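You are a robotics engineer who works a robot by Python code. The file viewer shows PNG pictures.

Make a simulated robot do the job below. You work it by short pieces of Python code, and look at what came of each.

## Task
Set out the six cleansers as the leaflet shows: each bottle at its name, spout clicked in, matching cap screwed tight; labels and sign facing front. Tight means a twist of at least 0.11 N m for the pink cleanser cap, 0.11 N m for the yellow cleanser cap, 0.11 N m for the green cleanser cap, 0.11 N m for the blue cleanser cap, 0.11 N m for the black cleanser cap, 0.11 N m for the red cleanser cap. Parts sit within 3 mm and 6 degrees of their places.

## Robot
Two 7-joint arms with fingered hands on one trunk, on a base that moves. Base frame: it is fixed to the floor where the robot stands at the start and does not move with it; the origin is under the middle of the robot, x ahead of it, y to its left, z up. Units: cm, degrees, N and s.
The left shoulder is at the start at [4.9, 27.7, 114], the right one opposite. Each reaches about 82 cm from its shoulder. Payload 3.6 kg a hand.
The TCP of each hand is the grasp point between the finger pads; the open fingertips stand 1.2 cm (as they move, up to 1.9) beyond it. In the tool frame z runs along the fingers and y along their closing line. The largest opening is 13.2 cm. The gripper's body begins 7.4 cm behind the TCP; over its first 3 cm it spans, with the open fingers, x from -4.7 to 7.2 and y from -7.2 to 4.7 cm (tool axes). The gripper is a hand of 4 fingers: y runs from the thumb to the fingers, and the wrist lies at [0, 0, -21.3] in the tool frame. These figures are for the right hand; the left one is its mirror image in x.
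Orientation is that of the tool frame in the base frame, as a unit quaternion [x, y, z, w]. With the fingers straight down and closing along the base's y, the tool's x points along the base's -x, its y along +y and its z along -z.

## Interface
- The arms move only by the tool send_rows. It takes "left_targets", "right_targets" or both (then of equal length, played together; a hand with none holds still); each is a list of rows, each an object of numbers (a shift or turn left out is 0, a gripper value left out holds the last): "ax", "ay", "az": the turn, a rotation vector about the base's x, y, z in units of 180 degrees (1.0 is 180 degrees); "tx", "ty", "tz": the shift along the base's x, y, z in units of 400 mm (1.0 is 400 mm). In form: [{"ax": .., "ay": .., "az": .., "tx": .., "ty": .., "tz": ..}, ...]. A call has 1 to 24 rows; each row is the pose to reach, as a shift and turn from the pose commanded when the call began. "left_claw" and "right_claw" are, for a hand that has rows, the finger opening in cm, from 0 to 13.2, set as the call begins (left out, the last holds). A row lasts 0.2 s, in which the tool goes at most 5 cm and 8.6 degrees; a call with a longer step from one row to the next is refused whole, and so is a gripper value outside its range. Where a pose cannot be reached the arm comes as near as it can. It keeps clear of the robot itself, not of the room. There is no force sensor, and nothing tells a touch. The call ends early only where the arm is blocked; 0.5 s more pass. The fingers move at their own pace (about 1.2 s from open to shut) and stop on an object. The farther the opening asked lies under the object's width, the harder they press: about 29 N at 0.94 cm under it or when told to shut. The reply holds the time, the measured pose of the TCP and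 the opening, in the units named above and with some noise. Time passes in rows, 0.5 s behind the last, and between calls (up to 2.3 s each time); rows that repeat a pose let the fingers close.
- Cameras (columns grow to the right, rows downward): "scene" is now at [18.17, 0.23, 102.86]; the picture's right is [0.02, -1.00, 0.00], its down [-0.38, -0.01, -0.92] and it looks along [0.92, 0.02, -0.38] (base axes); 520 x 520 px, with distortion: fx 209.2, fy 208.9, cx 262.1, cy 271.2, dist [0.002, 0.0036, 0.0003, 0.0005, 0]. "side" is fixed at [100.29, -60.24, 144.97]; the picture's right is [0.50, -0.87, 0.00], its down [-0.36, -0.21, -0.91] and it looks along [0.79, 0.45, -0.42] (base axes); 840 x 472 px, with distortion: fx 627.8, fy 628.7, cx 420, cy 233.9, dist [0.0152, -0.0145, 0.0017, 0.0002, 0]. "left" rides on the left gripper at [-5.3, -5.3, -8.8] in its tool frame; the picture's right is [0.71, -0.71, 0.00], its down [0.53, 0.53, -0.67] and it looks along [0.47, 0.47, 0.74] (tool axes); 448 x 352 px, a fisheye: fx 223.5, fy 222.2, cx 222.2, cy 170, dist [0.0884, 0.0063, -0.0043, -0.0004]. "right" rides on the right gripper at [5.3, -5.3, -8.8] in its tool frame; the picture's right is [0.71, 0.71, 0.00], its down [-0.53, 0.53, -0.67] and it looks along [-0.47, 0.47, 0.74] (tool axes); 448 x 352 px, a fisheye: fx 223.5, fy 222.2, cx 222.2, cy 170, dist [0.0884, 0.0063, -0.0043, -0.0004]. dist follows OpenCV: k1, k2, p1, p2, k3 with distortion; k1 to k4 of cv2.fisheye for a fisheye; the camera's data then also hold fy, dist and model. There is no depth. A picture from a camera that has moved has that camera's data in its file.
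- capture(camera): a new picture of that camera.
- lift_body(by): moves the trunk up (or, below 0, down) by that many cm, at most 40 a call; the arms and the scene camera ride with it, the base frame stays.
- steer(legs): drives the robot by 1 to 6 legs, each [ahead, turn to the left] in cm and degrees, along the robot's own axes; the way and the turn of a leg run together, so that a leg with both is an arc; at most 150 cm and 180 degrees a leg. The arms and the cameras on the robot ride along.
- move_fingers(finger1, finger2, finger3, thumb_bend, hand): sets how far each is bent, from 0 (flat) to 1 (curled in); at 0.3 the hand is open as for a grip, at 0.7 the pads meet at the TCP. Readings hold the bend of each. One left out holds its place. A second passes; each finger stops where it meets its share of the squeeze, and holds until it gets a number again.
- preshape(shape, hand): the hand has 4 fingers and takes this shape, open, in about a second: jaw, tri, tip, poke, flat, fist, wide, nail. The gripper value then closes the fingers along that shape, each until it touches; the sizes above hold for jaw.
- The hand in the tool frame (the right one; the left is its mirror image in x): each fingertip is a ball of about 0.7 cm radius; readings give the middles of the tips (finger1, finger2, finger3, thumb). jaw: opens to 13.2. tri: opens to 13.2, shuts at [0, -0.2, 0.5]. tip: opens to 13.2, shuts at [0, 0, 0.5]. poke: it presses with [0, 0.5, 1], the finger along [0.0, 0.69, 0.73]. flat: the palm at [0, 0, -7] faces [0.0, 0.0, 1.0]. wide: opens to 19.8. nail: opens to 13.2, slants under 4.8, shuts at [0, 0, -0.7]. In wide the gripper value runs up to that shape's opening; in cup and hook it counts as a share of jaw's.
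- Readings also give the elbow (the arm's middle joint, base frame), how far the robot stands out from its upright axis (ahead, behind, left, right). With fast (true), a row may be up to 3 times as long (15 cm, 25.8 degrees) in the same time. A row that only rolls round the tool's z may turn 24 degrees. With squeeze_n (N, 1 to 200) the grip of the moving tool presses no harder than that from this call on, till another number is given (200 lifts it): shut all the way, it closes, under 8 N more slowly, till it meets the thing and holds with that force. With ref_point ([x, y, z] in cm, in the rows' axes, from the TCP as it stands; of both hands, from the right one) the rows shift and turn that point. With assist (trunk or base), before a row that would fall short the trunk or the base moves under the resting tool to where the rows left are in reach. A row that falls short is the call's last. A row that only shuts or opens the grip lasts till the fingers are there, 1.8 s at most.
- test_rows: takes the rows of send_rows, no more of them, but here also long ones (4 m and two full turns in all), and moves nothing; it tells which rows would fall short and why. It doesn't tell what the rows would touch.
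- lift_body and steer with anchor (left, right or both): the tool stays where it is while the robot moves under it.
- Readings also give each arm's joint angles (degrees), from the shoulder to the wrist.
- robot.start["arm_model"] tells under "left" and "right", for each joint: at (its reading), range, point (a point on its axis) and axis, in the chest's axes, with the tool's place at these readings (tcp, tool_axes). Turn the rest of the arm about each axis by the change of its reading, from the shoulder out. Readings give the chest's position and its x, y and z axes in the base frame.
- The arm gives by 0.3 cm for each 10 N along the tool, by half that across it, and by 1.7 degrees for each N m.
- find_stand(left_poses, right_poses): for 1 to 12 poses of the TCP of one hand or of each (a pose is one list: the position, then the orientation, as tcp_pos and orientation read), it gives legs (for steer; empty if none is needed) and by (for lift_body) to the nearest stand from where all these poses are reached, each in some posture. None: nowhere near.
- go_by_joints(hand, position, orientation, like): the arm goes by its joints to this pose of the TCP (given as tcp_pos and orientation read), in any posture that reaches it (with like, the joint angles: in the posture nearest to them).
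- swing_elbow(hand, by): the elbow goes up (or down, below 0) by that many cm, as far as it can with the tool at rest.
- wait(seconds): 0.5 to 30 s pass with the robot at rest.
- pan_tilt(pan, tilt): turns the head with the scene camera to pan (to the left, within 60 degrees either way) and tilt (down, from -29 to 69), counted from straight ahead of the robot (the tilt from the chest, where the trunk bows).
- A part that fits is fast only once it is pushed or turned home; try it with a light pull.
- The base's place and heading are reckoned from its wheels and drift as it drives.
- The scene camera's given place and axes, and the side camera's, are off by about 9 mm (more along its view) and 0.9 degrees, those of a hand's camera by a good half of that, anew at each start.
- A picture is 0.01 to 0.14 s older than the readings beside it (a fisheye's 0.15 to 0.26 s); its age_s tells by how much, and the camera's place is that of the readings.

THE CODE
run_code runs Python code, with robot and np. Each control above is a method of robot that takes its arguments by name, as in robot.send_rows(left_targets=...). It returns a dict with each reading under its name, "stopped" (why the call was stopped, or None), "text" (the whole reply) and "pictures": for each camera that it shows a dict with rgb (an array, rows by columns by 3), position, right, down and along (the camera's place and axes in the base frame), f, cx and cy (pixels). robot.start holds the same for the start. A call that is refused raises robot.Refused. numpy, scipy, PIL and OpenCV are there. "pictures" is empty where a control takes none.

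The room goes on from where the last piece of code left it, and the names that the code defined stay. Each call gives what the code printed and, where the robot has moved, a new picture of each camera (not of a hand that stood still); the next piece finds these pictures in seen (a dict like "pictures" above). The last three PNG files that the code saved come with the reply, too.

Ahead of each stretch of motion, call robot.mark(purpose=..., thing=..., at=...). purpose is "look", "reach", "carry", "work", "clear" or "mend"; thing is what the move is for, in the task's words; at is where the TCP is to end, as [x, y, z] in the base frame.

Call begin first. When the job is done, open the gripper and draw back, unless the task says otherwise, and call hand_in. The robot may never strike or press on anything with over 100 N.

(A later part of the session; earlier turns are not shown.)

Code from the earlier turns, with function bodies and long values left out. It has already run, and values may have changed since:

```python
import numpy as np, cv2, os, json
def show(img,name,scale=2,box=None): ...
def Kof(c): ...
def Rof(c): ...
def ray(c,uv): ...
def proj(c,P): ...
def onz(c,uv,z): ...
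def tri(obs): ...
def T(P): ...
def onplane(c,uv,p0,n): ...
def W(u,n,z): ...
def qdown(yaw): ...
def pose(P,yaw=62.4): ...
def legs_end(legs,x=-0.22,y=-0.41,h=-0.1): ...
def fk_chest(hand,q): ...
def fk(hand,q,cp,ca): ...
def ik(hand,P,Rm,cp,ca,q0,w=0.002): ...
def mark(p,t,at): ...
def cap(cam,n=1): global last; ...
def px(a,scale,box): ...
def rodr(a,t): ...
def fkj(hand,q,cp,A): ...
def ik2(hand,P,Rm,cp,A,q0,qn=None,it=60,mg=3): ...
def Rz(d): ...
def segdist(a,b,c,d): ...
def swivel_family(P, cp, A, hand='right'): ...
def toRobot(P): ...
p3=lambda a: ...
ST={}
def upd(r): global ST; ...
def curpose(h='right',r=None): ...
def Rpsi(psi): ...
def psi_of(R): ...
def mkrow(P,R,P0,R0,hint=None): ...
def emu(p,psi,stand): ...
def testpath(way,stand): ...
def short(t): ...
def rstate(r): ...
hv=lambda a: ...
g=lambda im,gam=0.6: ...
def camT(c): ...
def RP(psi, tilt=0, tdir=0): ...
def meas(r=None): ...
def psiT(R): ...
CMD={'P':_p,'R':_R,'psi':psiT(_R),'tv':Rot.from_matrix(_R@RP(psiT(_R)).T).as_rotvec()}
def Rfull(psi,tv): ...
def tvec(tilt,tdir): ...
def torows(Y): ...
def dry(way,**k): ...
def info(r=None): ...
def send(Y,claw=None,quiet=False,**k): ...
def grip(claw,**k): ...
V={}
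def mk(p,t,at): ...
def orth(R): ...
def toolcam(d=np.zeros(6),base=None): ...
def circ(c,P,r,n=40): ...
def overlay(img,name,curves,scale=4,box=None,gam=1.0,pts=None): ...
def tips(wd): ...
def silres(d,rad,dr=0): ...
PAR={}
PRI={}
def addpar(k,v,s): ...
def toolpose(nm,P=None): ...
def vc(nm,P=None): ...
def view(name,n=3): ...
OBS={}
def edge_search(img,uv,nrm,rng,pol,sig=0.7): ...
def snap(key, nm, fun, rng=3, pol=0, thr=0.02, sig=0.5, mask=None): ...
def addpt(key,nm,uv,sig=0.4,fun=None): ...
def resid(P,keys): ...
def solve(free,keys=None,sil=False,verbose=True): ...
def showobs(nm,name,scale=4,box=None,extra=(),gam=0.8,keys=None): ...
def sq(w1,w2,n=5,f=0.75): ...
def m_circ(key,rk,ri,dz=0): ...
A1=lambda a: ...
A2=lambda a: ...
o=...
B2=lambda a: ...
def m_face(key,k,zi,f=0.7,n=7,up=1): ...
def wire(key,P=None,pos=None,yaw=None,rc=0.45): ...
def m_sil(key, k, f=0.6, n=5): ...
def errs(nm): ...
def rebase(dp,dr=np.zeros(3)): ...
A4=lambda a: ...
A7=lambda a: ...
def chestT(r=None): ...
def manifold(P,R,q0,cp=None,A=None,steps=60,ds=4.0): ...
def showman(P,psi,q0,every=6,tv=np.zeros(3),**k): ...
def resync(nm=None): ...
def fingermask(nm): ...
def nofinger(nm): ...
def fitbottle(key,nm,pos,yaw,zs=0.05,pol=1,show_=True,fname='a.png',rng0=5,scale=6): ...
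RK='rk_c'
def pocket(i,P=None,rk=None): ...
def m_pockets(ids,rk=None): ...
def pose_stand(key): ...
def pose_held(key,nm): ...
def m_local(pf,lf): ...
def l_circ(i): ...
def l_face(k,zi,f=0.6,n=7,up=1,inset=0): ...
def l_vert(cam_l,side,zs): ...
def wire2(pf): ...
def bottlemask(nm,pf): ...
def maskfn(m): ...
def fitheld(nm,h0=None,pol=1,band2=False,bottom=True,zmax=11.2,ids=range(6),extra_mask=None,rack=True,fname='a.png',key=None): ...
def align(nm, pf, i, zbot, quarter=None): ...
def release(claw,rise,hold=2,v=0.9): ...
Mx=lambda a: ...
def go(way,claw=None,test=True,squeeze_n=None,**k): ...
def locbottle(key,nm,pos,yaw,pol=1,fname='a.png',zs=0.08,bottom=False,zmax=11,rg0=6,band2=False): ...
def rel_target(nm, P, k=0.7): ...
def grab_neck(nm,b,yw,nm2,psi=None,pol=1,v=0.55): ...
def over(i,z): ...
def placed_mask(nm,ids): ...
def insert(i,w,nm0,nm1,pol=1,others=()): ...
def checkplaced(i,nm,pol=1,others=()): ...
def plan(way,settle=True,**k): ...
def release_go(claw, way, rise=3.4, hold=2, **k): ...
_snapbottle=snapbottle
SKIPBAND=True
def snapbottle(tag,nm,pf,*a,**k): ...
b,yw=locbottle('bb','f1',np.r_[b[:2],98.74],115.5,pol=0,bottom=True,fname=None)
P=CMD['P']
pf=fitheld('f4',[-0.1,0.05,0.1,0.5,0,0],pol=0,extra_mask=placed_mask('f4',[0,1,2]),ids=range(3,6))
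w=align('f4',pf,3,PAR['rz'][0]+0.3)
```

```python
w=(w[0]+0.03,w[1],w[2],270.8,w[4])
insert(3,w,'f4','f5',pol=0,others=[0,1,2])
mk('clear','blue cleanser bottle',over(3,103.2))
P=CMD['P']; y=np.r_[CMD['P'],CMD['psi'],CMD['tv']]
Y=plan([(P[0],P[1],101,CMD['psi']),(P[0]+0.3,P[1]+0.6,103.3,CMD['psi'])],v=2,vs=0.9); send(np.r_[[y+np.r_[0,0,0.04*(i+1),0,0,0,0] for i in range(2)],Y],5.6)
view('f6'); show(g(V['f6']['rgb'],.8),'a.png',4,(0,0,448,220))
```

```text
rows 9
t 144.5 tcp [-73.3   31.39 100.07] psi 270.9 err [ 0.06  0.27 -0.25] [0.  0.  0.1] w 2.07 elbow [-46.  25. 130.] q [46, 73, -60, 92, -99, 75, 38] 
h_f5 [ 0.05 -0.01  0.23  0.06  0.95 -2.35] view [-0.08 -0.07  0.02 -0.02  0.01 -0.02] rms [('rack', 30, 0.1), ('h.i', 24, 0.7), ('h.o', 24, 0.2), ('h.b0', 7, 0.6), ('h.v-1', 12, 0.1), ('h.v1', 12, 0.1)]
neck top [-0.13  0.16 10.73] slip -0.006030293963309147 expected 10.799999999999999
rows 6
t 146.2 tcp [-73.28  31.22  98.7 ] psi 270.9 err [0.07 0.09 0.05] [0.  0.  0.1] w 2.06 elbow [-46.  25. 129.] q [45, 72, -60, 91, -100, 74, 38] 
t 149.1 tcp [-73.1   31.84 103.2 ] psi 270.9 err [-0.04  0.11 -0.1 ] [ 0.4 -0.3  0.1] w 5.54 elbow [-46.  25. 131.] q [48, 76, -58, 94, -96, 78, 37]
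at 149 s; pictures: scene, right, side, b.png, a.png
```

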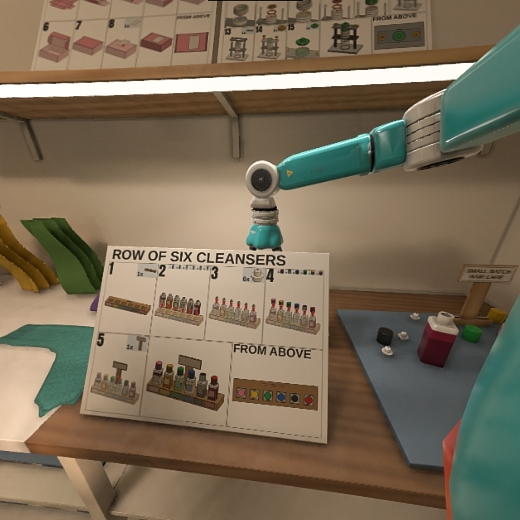

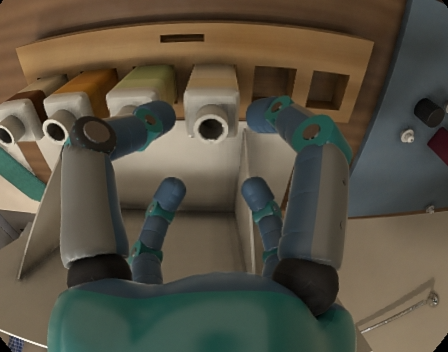

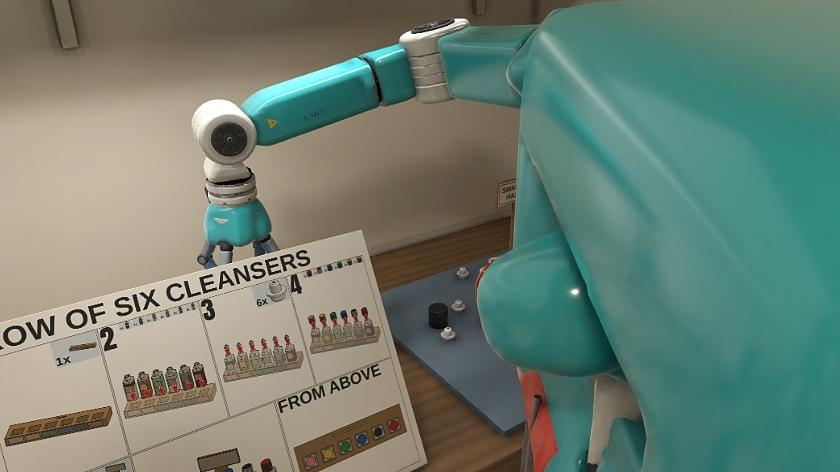

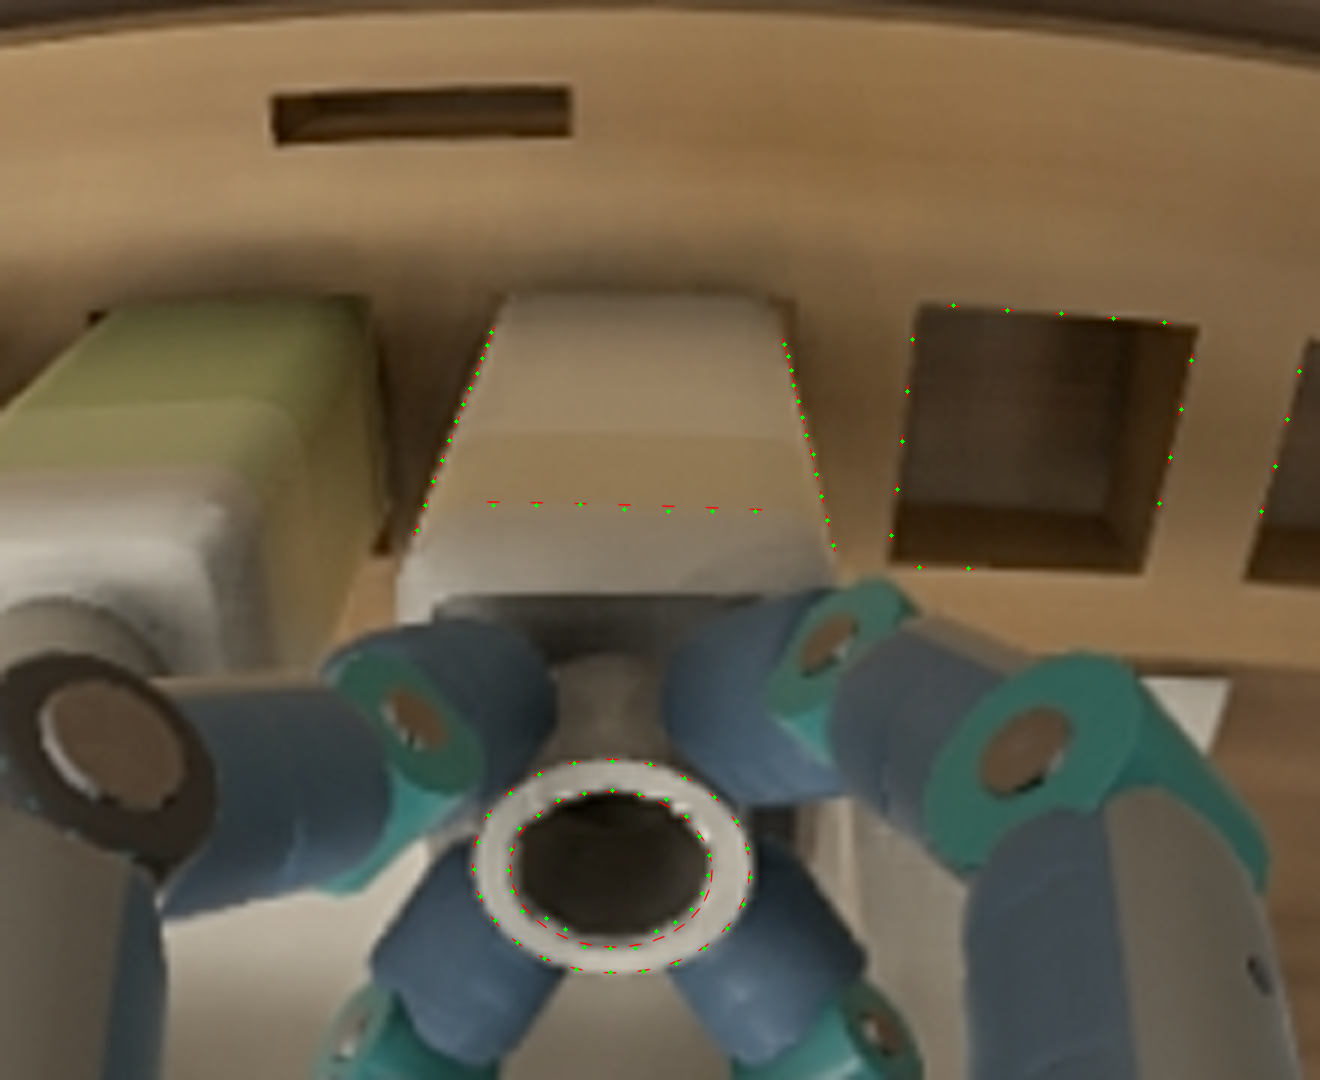

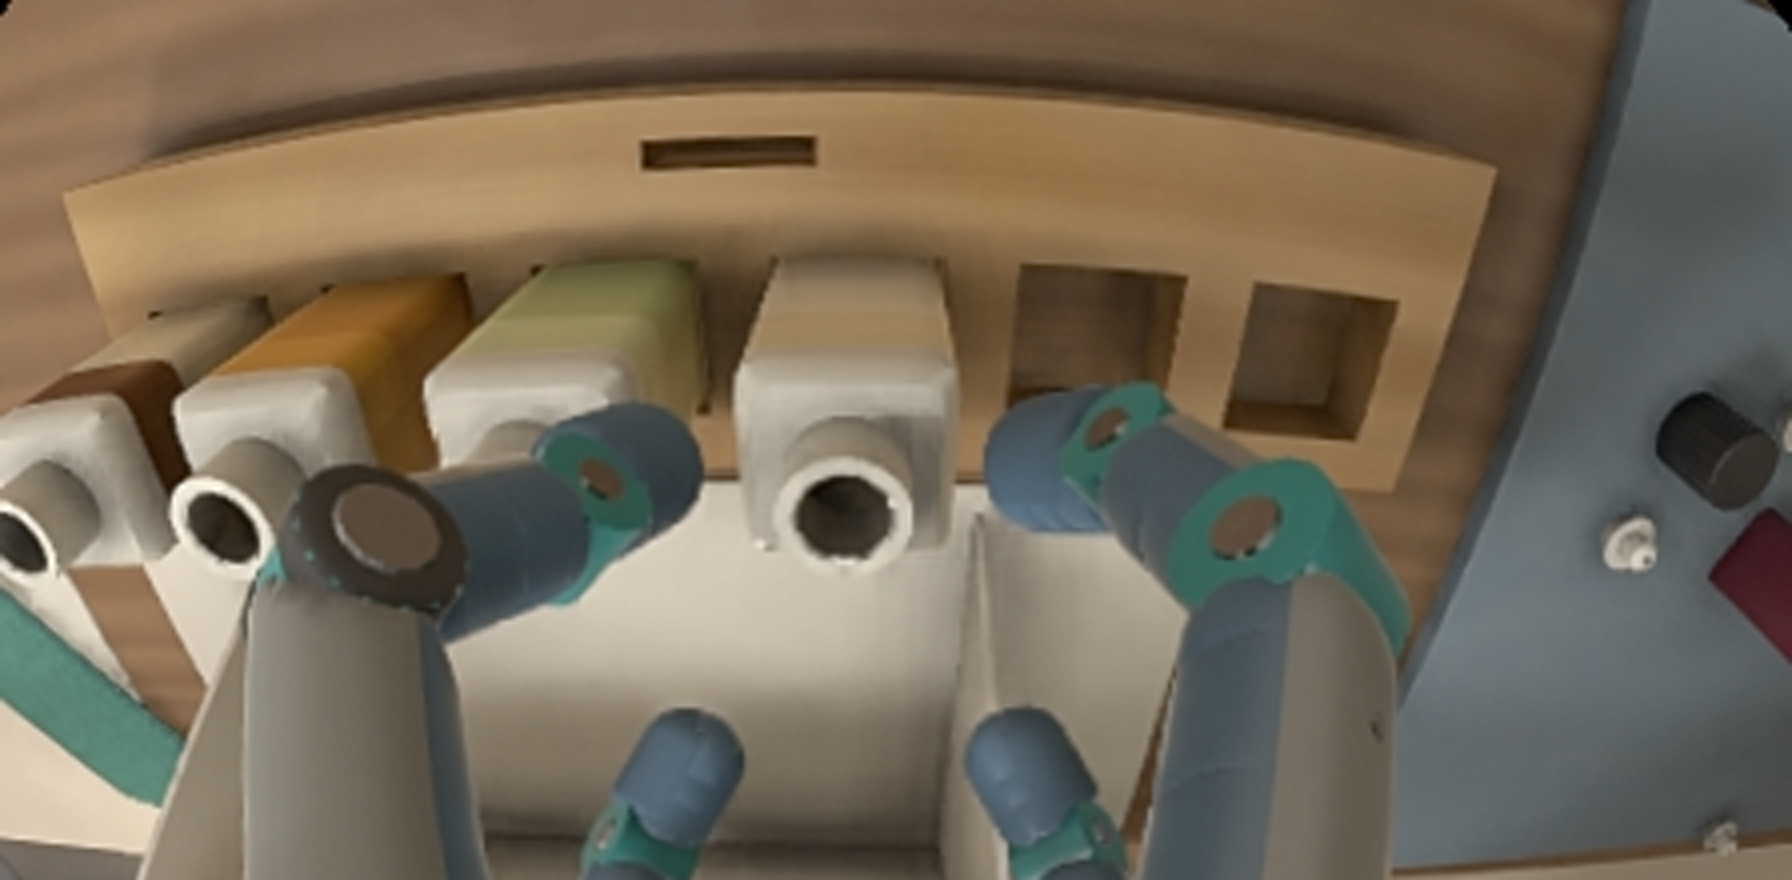

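```python
addpar('rout',[19.55,6.1,-3.75],[.5,.5,.5]); addpar('slot',[0,4.9,4.15,0.75],[.3,.5,.4,.3])
c=vc('f6'); A=Rz(PAR[RK][2]); cen=np.r_[PAR[RK][:2],PAR['rz']]
print((onz(c,Mx([(63,195),(1496,168),(1393,490),(641,141),(817,137),(817,165),(641,170)]),PAR['rz'][0])-cen)@A)
def m_outer(rk=None):
    rk=rk or RK
    def f(P):
        A=Rz(P[rk][2]); a,bk,fr=P['rout']; X=[];O=[];Tn=[]
        for t in np.linspace(-18.5,18.5,16): X.append([t,bk,0]);O.append([0,1,0]);Tn.append([1,0,0])
        for sg in(-1,1):
            for t in np.linspace(-3,5.3,7): X.append([sg*a,t,0]);O.append([sg,0,0]);Tn.append([0,1,0])
        return np.array(X)@A.T+np.r_[P[rk][:2],P['rz']],np.array(O)@A.T,np.array(Tn)@A.T
    return f
SQS=sq(2,2,5,0.6)
def m_slot(rk=None):
    rk=rk or RK; keep=[2,5,6,7,8,9,12,15,16,17,18,19]
    def f(P):
        A=Rz(P[rk][2]); s_=P['slot']; X=SQS[0][keep]*[s_[2]/2,s_[3]/2,0]+[s_[0],s_[1],0]
        return X@A.T+np.r_[P[rk][:2],P['rz']],SQS[1][keep]@A.T,SQS[2][keep]@A.T
    return f
def snaprack(nm,full,rg=2,rk=None,m=None):
    m=fingermask(nm)|placed_mask(nm,full)|(0 if m is None else m); mf=maskfn(m)
    free=[i for i in range(6) if i not in full]
    if free: snap('rack',nm,m_pockets(free,rk),rg,+1,mask=mf)
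    snap('outer',nm,m_outer(rk),rg,-1,mask=mf,thr=0.012,sig=0.7); snap('slot',nm,m_slot(rk),min(rg,2.5),+1,mask=mf)
```

```text
[[-19.44   6.19   0.  ]
 [ 19.58   6.22   0.  ]
 [ 19.59  -3.67   0.  ]
 [ -2.02   5.22   0.  ]
 [  2.17   5.19   0.  ]
 [  2.16   4.53   0.  ]
 [ -2.08   4.52   0.  ]]
at 149 s; pictures: none, as the robot has not moved
```

```python
PAR['rout'][:]=[19.55,6.2,-3.7]; PAR['slot'][:]=[0.05,4.87,4.2,0.7]
RV={'c1':[], 'c2':[0],'c3':[0],'c5':[0],'d4':[0,1],'d5':[0,1],'e4':[0,1,2],'e5':[0,1,2],'f4':[0,1,2,3],'f6':[0,1,2,3],'f1':[0,1,2],'e1':[0,1]}
for nm in RV:
    if nm in('c1','c2','c3','c5','d4','d5'): PRI['v_'+nm][1][:]=[.1,.1,.15,.12,.12,.12]
FREE=['mount','tip','rz','rk_a','rk_c','rdim','rout','slot']+['v_'+n for n in list(RV)+['a1']]
for it in range(3):
    for nm,full in RV.items():
        hm=bottlemask(nm,pose_held('h_'+nm if 'h_'+nm in PAR else 'h1',nm)) if nm not in('f6','f1','e1') else None
        snaprack(nm,full,[3,2,1.5][it],m=hm)
    snaprack('a1',[],2,'rk_a')
    keys=[k for k in OBS if (k[0] in RV or k[0]=='a1') and k[1] in('rack','outer','slot')]
    solve(FREE,keys,sil=True,verbose=2*(it==2))
showobs('f6','a.png',4,(0,0,448,200),keys=['rack','outer','slot']); showobs('f1','b.png',6,(300,30,448,230),keys=['rack','outer','slot'])
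```

```text
mount [0.517, 0.265, -0.427, -0.319, -0.195, -0.142] +- [0.05, 0.04, 0.08, 0.09, 0.08, 0.09]
  tip [0.828, 0.195] +- [0.03, 0.05]
  rz [89.743] +- [0.09]
  rk_a [-76.394, 31.345, -0.469] +- [0.1, 0.1, 0.16]
  rk_c [-76.319, 31.227, -0.365] +- [0.03, 0.05, 0.11]
  rdim [6.206, 4.379, 4.375] +- [0.01, 0.01, 0.01]
  rout [19.51, 6.187, -3.75] +- [0.03, 0.01, 0.5]
  slot [0.012, 4.803, 4.198, 0.733] +- [0.01, 0.01, 0.02, 0.01]
  v_c1 [0.087, 0.068, 0.021, 0.039, 0.017, 0.039] +- [0.05, 0.06, 0.06, 0.11, 0.1, 0.07]
  v_c2 [0.049, -0.022, -0.035, -0.027, -0.041, -0.08] +- [0.04, 0.05, 0.05, 0.11, 0.09, 0.06]
  v_c3 [-0.107, -0.01, 0.153, -0.008, 0.008, -0.044] +- [0.04, 0.04, 0.05, 0.11, 0.09, 0.06]
  v_c5 [-0.069, -0.086, 0.06, -0.026, 0.031, 0.044] +- [0.04, 0.04, 0.04, 0.11, 0.09, 0.07]
  v_d4 [-0.08, 0.118, 0.164, 0.039, 0.05, -0.003] +- [0.04, 0.04, 0.04, 0.11, 0.08, 0.06]
  v_d5 [0.049, -0.028, 0.155, -0.022, -0.015, 0.006] +- [0.04, 0.04, 0.04, 0.11, 0.08, 0.06]
  v_e4 [0.007, 0.052, -0.072, -0.001, 0.014, -0.11] +- [0.03, 0.03, 0.04, 0.09, 0.07, 0.06]
  v_e5 [-0.003, -0.0, -0.014, -0.009, 0.028, 0.063] +- [0.03, 0.03, 0.04, 0.09, 0.07, 0.06]
  v_f4 [0.056, 0.004, -0.003, -0.005, -0.008, 0.056] +- [0.03, 0.03, 0.04, 0.09, 0.08, 0.06]
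  v_f6 [0.027, -0.041, -0.033, -0.019, 0.044, -0.005] +- [0.04, 0.04, 0.04, 0.1, 0.08, 0.06]
  v_f1 [-0.04, 0.001, 0.06, -0.011, 0.067, -0.026] +- [0.06, 0.06, 0.05, 0.1, 0.08, 0.07]
  v_e1 [-0.012, -0.035, 0.027, -0.016, 0.043, 0.061] +- [0.06, 0.06, 0.06, 0.1, 0.08, 0.07]
  v_a1 [-0.0, 0.0, -0.079, -0.007, -0.073, -0.0] +- [0.07, 0.07, 0.06, 0.1, 0.09, 0.1]
  rms {'a1/rack': (120, 0.2), 'c1/rack': (81, 0.11), 'c2/rack': (88, 0.12), 'c3/rack': (82, 0.13), 'c5/rack': (58, 0.14), 'd4/rack': (80, 0.14), 'd5/rack': (76, 0.14), 'e4/rack': (60, 0.12), 'e5/rack': (56, 0.14), 'f4/rack': (40, 0.15), 'c1/outer': (15, 0.15), 'c1/slot': (12, 0.14), 'c2/outer': (16, 0.17), 'c2/slot': (12, 0.11), 'c3/outer': (17, 0.26), 'c3/slot': (12, 0.14), 'c5/outer': (16, 0.16), 'c5/slot': (12, 0.14), 'd4/outer': (23, 0.17), 'd4/slot': (12, 0.11), 'd5/outer': (20, 0.09), 'd5/slot': (12, 0.12), 'e4/outer': (26, 0.2), 'e4/slot': (12, 0.12), 'e5/outer': (26, 0.13), 'e5/slot': (12, 0.14), 'f4/outer': (26, 0.15), 'f4/slot': (12, 0.13), 'f6/rack': (27, 0.14), 'f6/outer': (24, 0.13), 'f6/slot': (12, 0.12), 'f1/rack': (49, 0.08), 'f1/outer': (17, 0.07), 'f1/slot': (12, 0.13), 'e1/rack': (54, 0.09), 'e1/outer': (15, 0.34), 'e1/slot': (12, 0.08), 'a1/outer': (27, 0.17), 'a1/slot': (12, 0.27)}
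at 149 s; pictures: a.png, b.png
```

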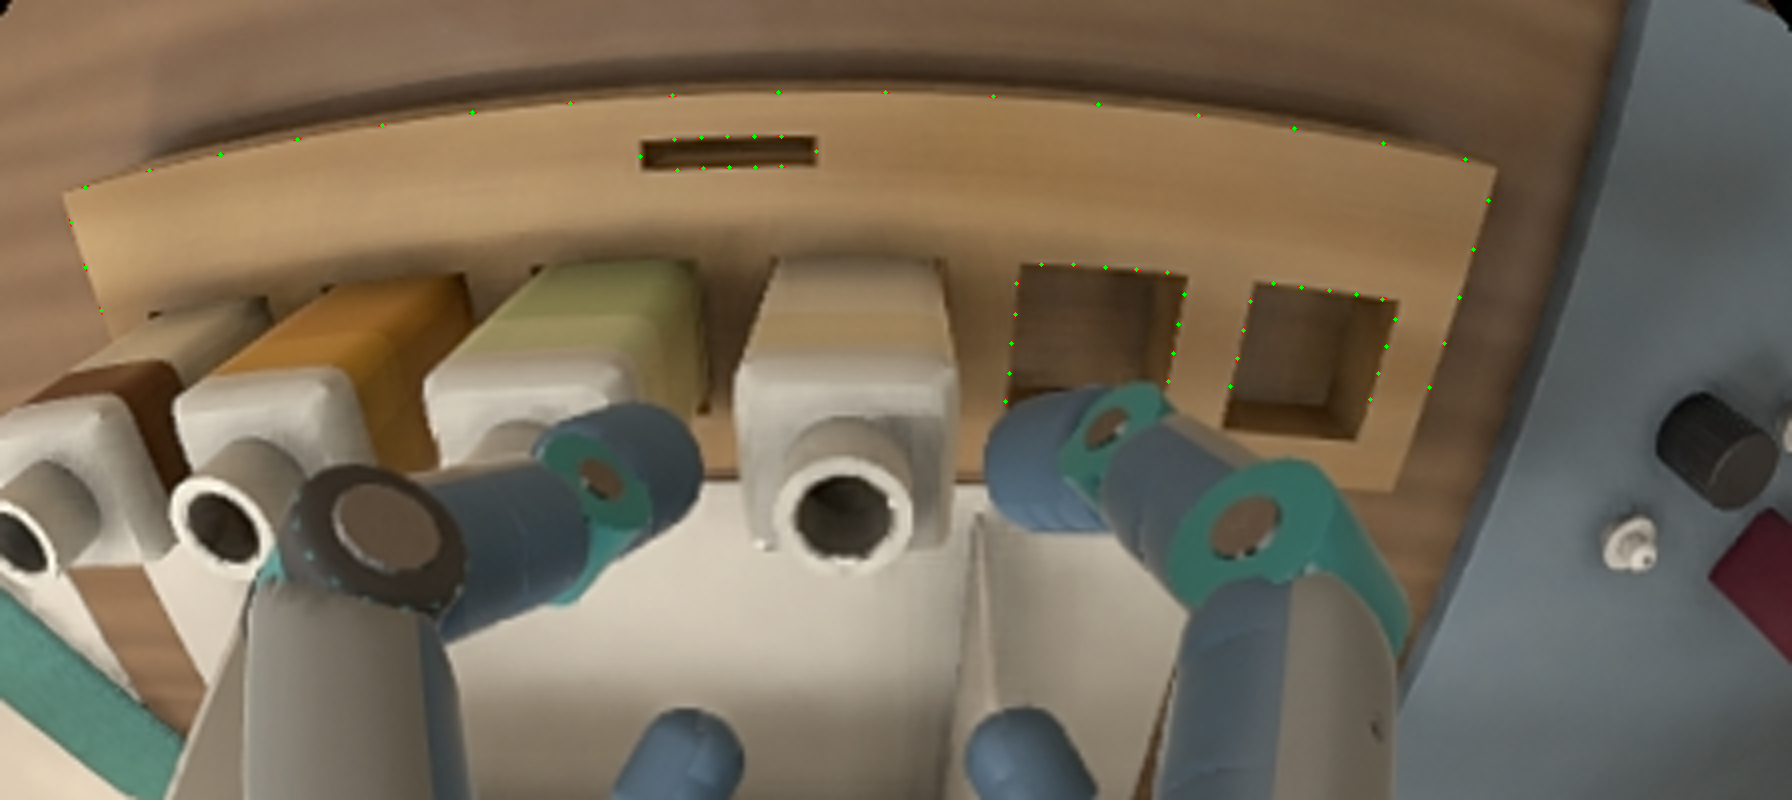

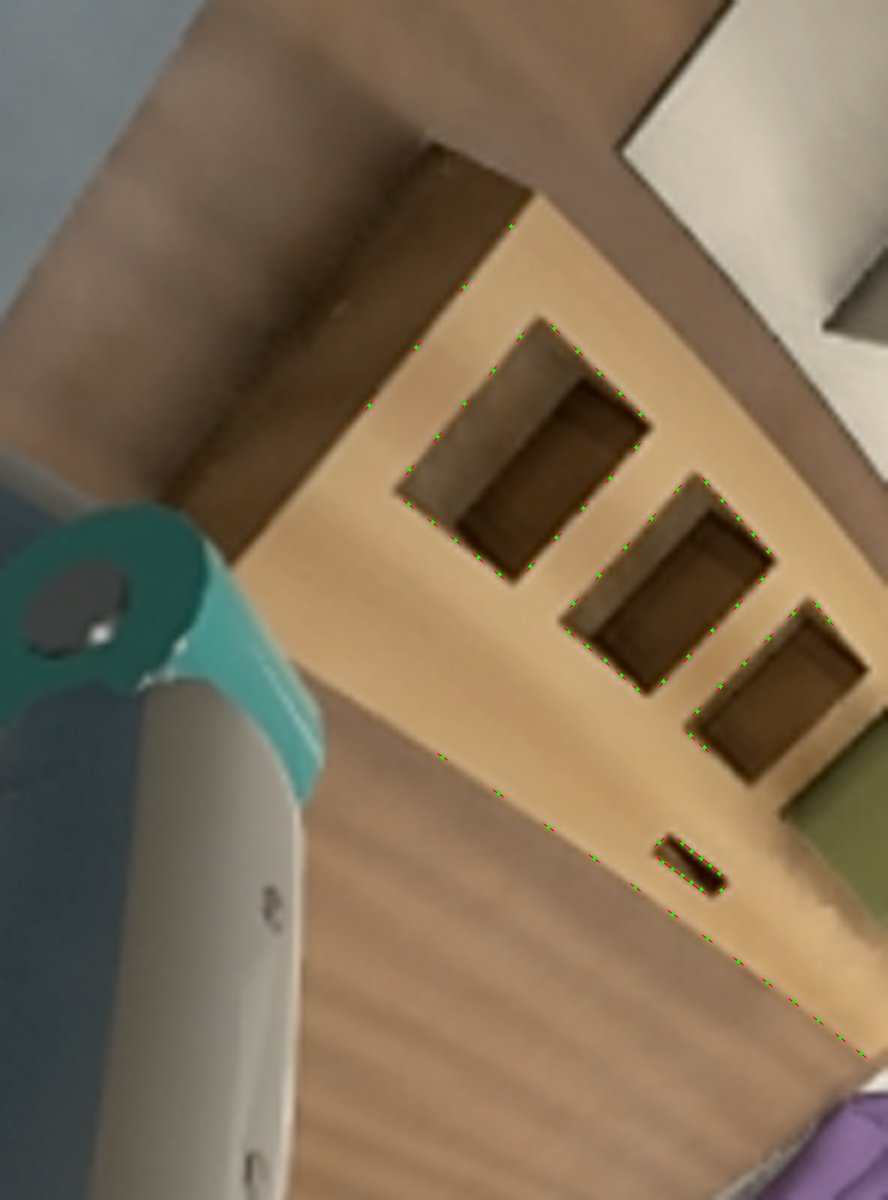

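```python
ZN=PAR['rz'][0]+9.07; print(ZN)
kq=np.array([-18.0,16.7])
mk('reach','black cleanser bottle',(kq[0],kq[1],98.85))
r=upd(robot.steer(legs=[[-2,-28]])); rstate(r); view('g0'); resync('g0'); info()
way=[(-32,23,103.3,255),(kq[0],kq[1],102.2,277)]
go(way,v=4,ve=1.0)
v=view('g1'); errs('g1'); SKIPBAND=False
b,yw=locbottle('kb','g1',np.r_[kq,ZN],277,pol=1,rg0=9); show(g(v['rgb'],.7),'b.png',3)
```

```text
98.8126322560125
centre [-63.17 -33.01] phi 117.5 corner [-55.47  -0.6 ] pivot [-64.56 -30.35] None
t 151.3 tcp [-43.32  27.18 103.28] psi 242.8 err [ 0.05  0.05 -0.05] [ 0.1 -0.  -0.2] w 5.54 elbow [-22.   8. 131.] q [48, 76, -58, 94, -96, 78, 36] 
rows 12
t 153.8 tcp [-17.96  16.81 102.18] psi 277.1 err [ 0.04  0.11 -0.02] [ 0.2 -0.   0.1] w 5.54 elbow [-14.  -3. 144.] q [18, 113, -64, 103, -70, 43, -32] 
g1 cam-cmd [ 0.09 -0.04 -0.02] [-0.03  0.   -0.03] read-cmd [ 0.04  0.11 -0.02] [ 0.16 -0.01  0.09]
kb [-17.5   16.45  98.81] [276.84] [('kb.i', 24, 0.5), ('kb.o', 21, 0.5), ('kb.b2', 7, 0.3), ('kb.v-1', 12, 1.0), ('kb.v1', 12, 0.2)]
at 154 s; pictures: scene, right, left, side, a.png, b.png
```

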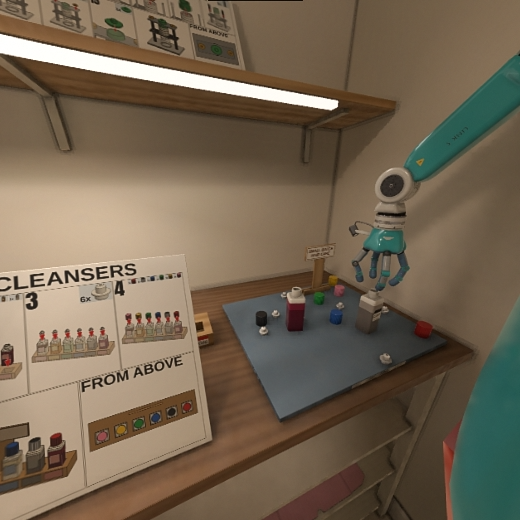

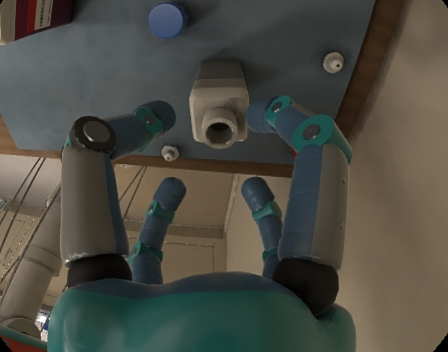

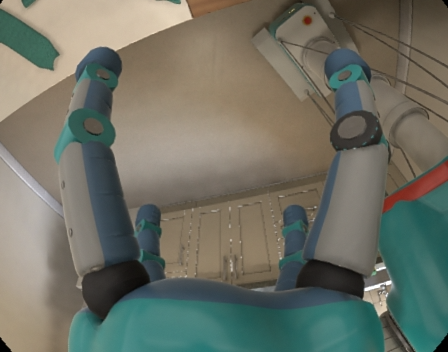

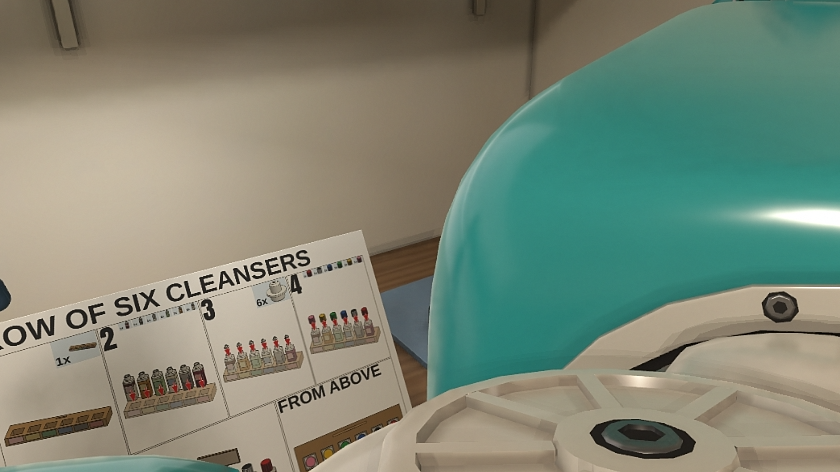

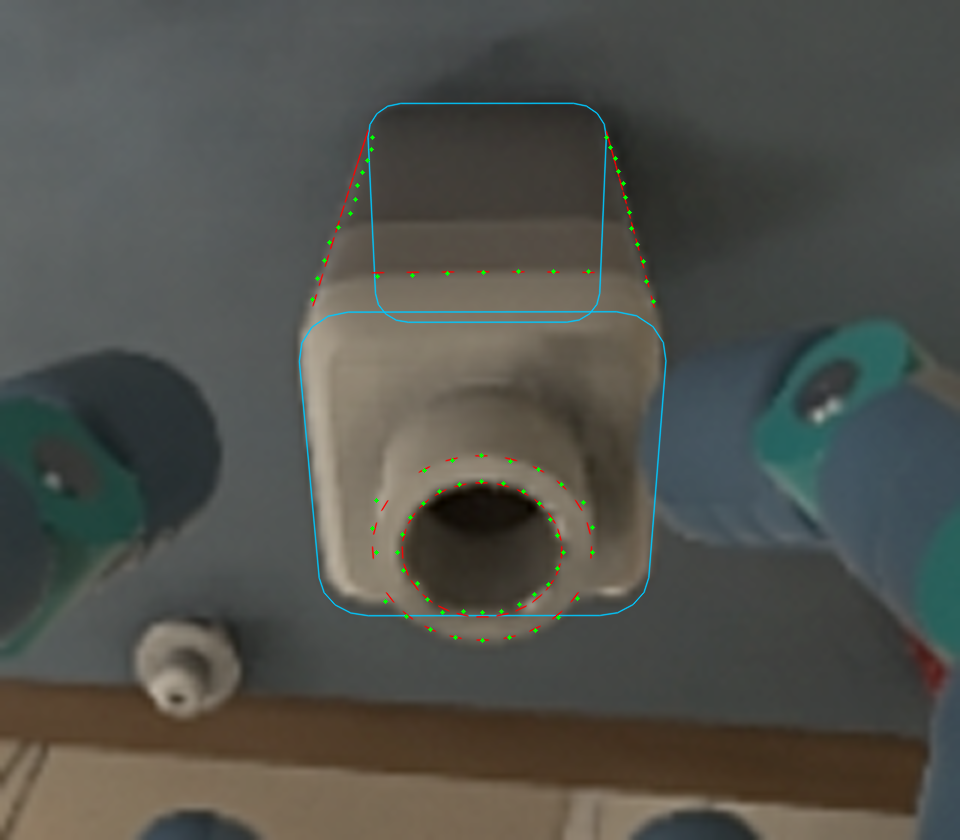

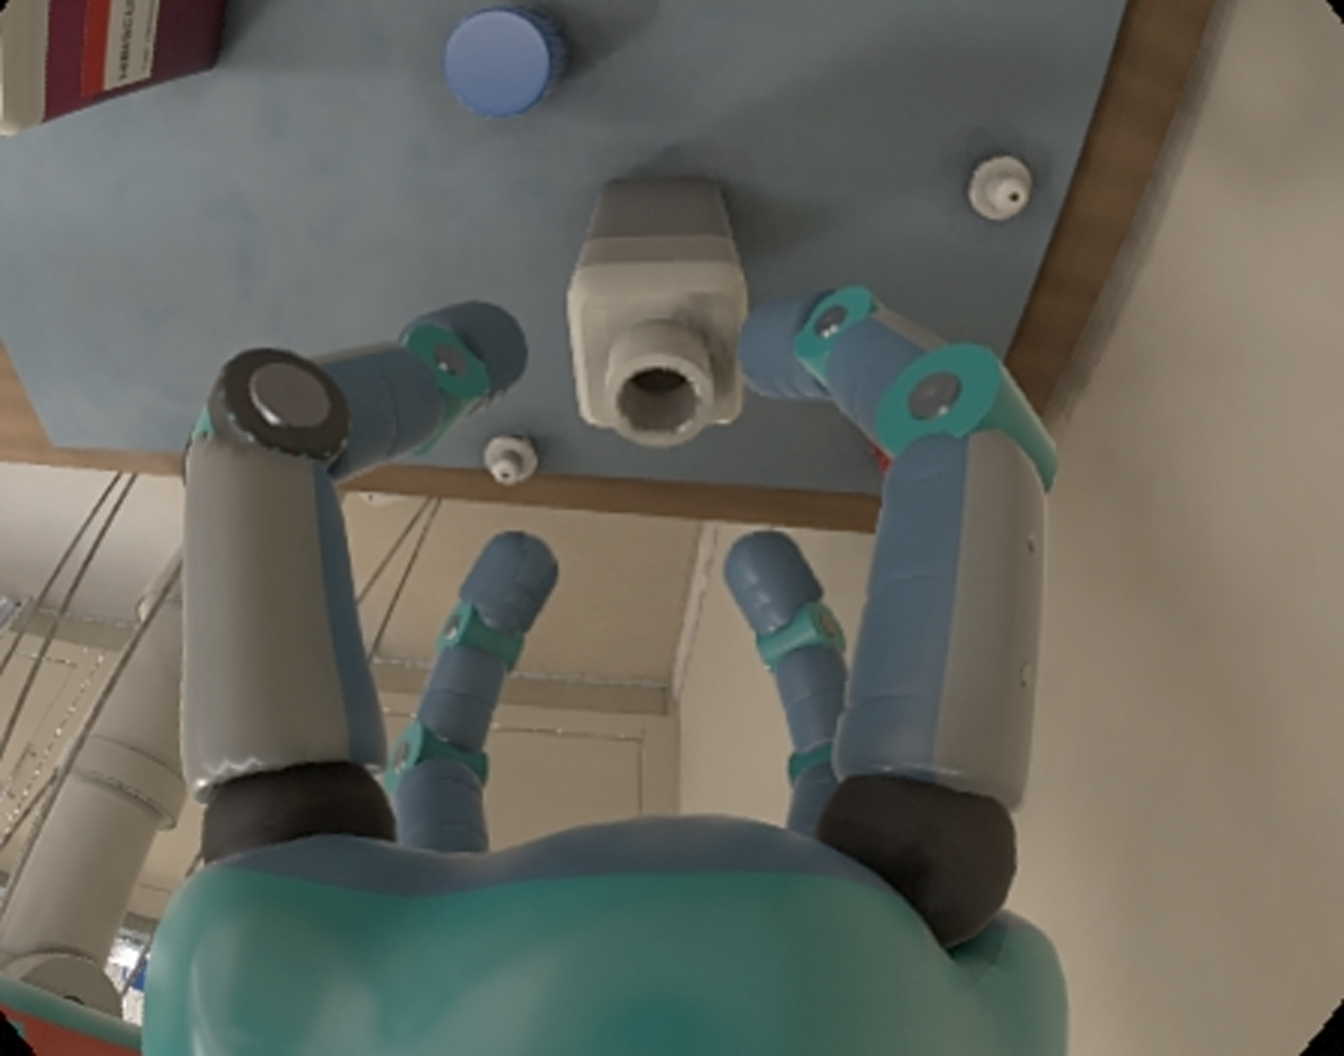

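```python
grab_neck('g1',np.r_[b[:2],ZN+0.05],yw,'g2')
assert max(np.hypot(*np.array(ST['right_fingertips'])[:,:2].T))<1.95
addpar('rk_g',PAR['rk_c'],[2,2,1.5]); RK='rk_g'
mk('carry','black cleanser bottle',over(4,98.6))
P=CMD['P']; o=over(4,102.4)
go([(P[0],P[1],P[2]+0.6),(P[0]-0.5,P[1],101.5),(-26,16,103.5,275),(-41,17,103.5,273),(-51,26,103.5,271),(-59,31.2,103.3,269.6),(o[0]+0.4,o[1],o[2],269.6)],v=4,vs=0.3,ks=0.6,ve=0.7)
v=view('g3'); errs('g3')
def regrack(nm,full,m=None,rg0=8,verbose=True):
    for it,rg in enumerate([rg0,4,2,1.5]):
        snaprack(nm,full,rg,m=m); solve([RK],[k for k in OBS if k[0]==nm and k[1] in('rack','outer','slot')],verbose=verbose and it==3)
pf=fitheld('g3',[0,0,0.15,0.5,0,0],rack=False,fname=None)
regrack('g3',[0,1,2,3],bottlemask('g3',pf))
showobs('g3','a.png',5,(60,10,400,200))
w=align('g3',pf,4,PAR['rz'][0]+0.3); print(w,CMD['P'])
```

```text
rows 9
t 155.9 tcp [-17.41  16.69  98.75] psi 277.1 err [ 0.14  0.22 -0.1 ] [0.1 0.1 0.2] w 5.54 elbow [-13.  -3. 142.] q [16, 109, -66, 100, -73, 40, -31] 
tmp [-17.73  16.52  98.86] [276.77] [('tmp.i', 24, 0.6), ('tmp.o', 24, 0.3), ('tmp.b2', 7, 0.4), ('tmp.v-1', 11, 1.1), ('tmp.v1', 12, 0.2)]
neck - tcp [-0.23  0.24  0.14]
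t 157.8 tcp [-17.4   16.7   98.79] psi 277.1 err [ 0.16  0.23 -0.06] [0.1 0.1 0.2] w 2.07 elbow [-13.  -2. 142.] q [16, 109, -66, 100, -73, 40, -31] 
[[1.71, 0.02, 0.67], [-0.06, 1.45, 0.59], [-1.95, 0.0, 0.61], [-0.07, -1.98, 0.58]]
Traceback (most recent call last):
  File "code78", line 3, in <module>
    assert max(np.hypot(*np.array(ST['right_fingertips'])[:,:2].T))<1.95
           ^^^^^^^^^^^^^^^^^^^^^^^^^^^^^^^^^^^^^^^^^^^^^^^^^^^^^^^^^^^^^
AssertionError
at 158 s; pictures: scene, right, side
```

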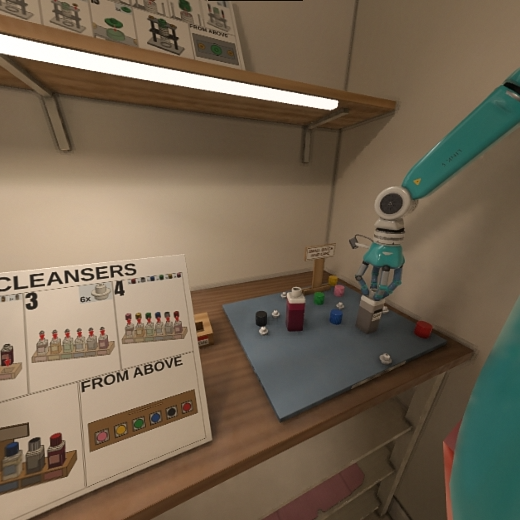

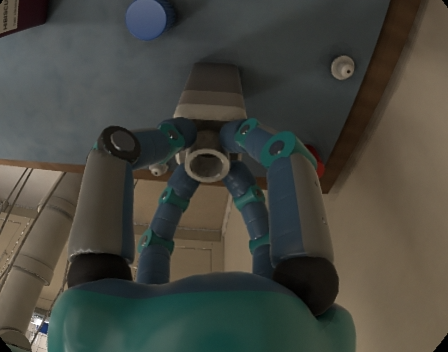

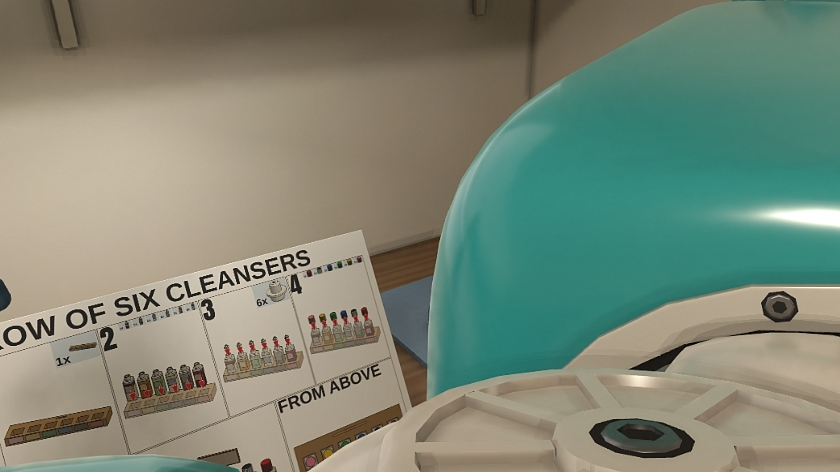

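```python
addpar('rk_g',PAR['rk_c'],[2,2,1.5]); RK='rk_g'
mk('carry','black cleanser bottle',over(4,98.6))
P=CMD['P']; o=over(4,102.4)
go([(P[0],P[1],P[2]+1.0)],v=0.35,settle=False); print(ST['right_fingertips'])
view('g2b'); pf=fitheld('g2b',[0,0,0.15,0.5,0,0],rack=False)
assert PAR['h_g2b'][2]>-0.25 and np.abs(PAR['h_g2b'][3:5]).max()<3.5
go([(P[0]-0.5,P[1],101.8),(-26,16,103.5,275),(-41,17,103.5,273),(-51,26,103.5,271),(-59,31.2,103.3,269.6),(o[0]+0.4,o[1],o[2],269.6)],v=4,vs=1.2,ks=0.6,ve=0.7)
v=view('g3'); errs('g3')
def regrack(nm,full,m=None,rg0=8,verbose=True):
    for it,rg in enumerate([rg0,4,2,1.5]):
        snaprack(nm,full,rg,m=m); solve([RK],[k for k in OBS if k[0]==nm and k[1] in('rack','outer','slot')],verbose=verbose and it==3)
pf=fitheld('g3',PAR['h_g2b'],rack=False,fname=None)
regrack('g3',[0,1,2,3],bottlemask('g3',pf))
showobs('g3','b.png',5,(60,10,400,200))
w=align('g3',pf,4,PAR['rz'][0]+0.3); print(w,CMD['P'])
```

```text
rows 4
t 158.9 tcp [-17.57  16.61  99.85] psi 277.1 err [-0.02  0.13 -0.  ] [ 0.2 -0.   0.2] w 2.14 elbow [-13.  -2. 143.] q [16, 110, -65, 101, -72, 41, -32] 
[[1.45, -0.02, 0.44], [0.0, 1.12, 0.42], [-1.56, 0.02, 0.44], [0.05, -1.9, 0.51]]
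h_g2b [ 0.15  0.4   0.28 -2.81  1.43 -5.52] view [0. 0. 0. 0. 0. 0.] rms [('h.i', 24, 0.6), ('h.o', 24, 0.4), ('h.b0', 7, 0.2), ('h.d0', 4, 1.2), ('h.v-1', 12, 0.5), ('h.v1', 12, 0.3)]
rows 21
t 163.6 tcp [-66.57  31.29 102.35] psi 269.7 err [-0.01  0.07 -0.05] [0.3 0.2 0.1] w 2.21 elbow [-44.  14. 127.] q [67, 36, -61, 56, -105, 85, 13] 
g3 cam-cmd [-0.08  0.13 -0.06] [0.12 0.29 0.03] read-cmd [-0.01  0.07 -0.05] [0.28 0.2  0.14]
h_g3 [ 0.12  0.36  0.26 -0.97  0.26 -5.68] view [0. 0. 0. 0. 0. 0.] rms [('h.i', 24, 0.6), ('h.o', 24, 0.4), ('h.b0', 7, 0.3), ('h.d0', 7, 0.2), ('h.v-1', 12, 0.2), ('h.v1', 12, 0.8)]
  rk_g [-76.716, 31.32, -0.08] +- [0.01, 0.01, 0.07]
  rms {'g3/rack': (21, 0.21), 'g3/outer': (20, 0.16), 'g3/slot': (12, 0.13)}
bottom - pocket [0.54 0.12 1.18] turn needed [0.16 0.68 5.97]
(np.float64(-66.96012289043566), np.float64(31.092659392854937), np.float64(101.43367913947291), np.float64(275.57038650102396), array([0.  , 0.01, 0.  ])) [-66.56  31.22 102.4 ]
at 164 s; pictures: scene, right, side, a.png, b.png
```

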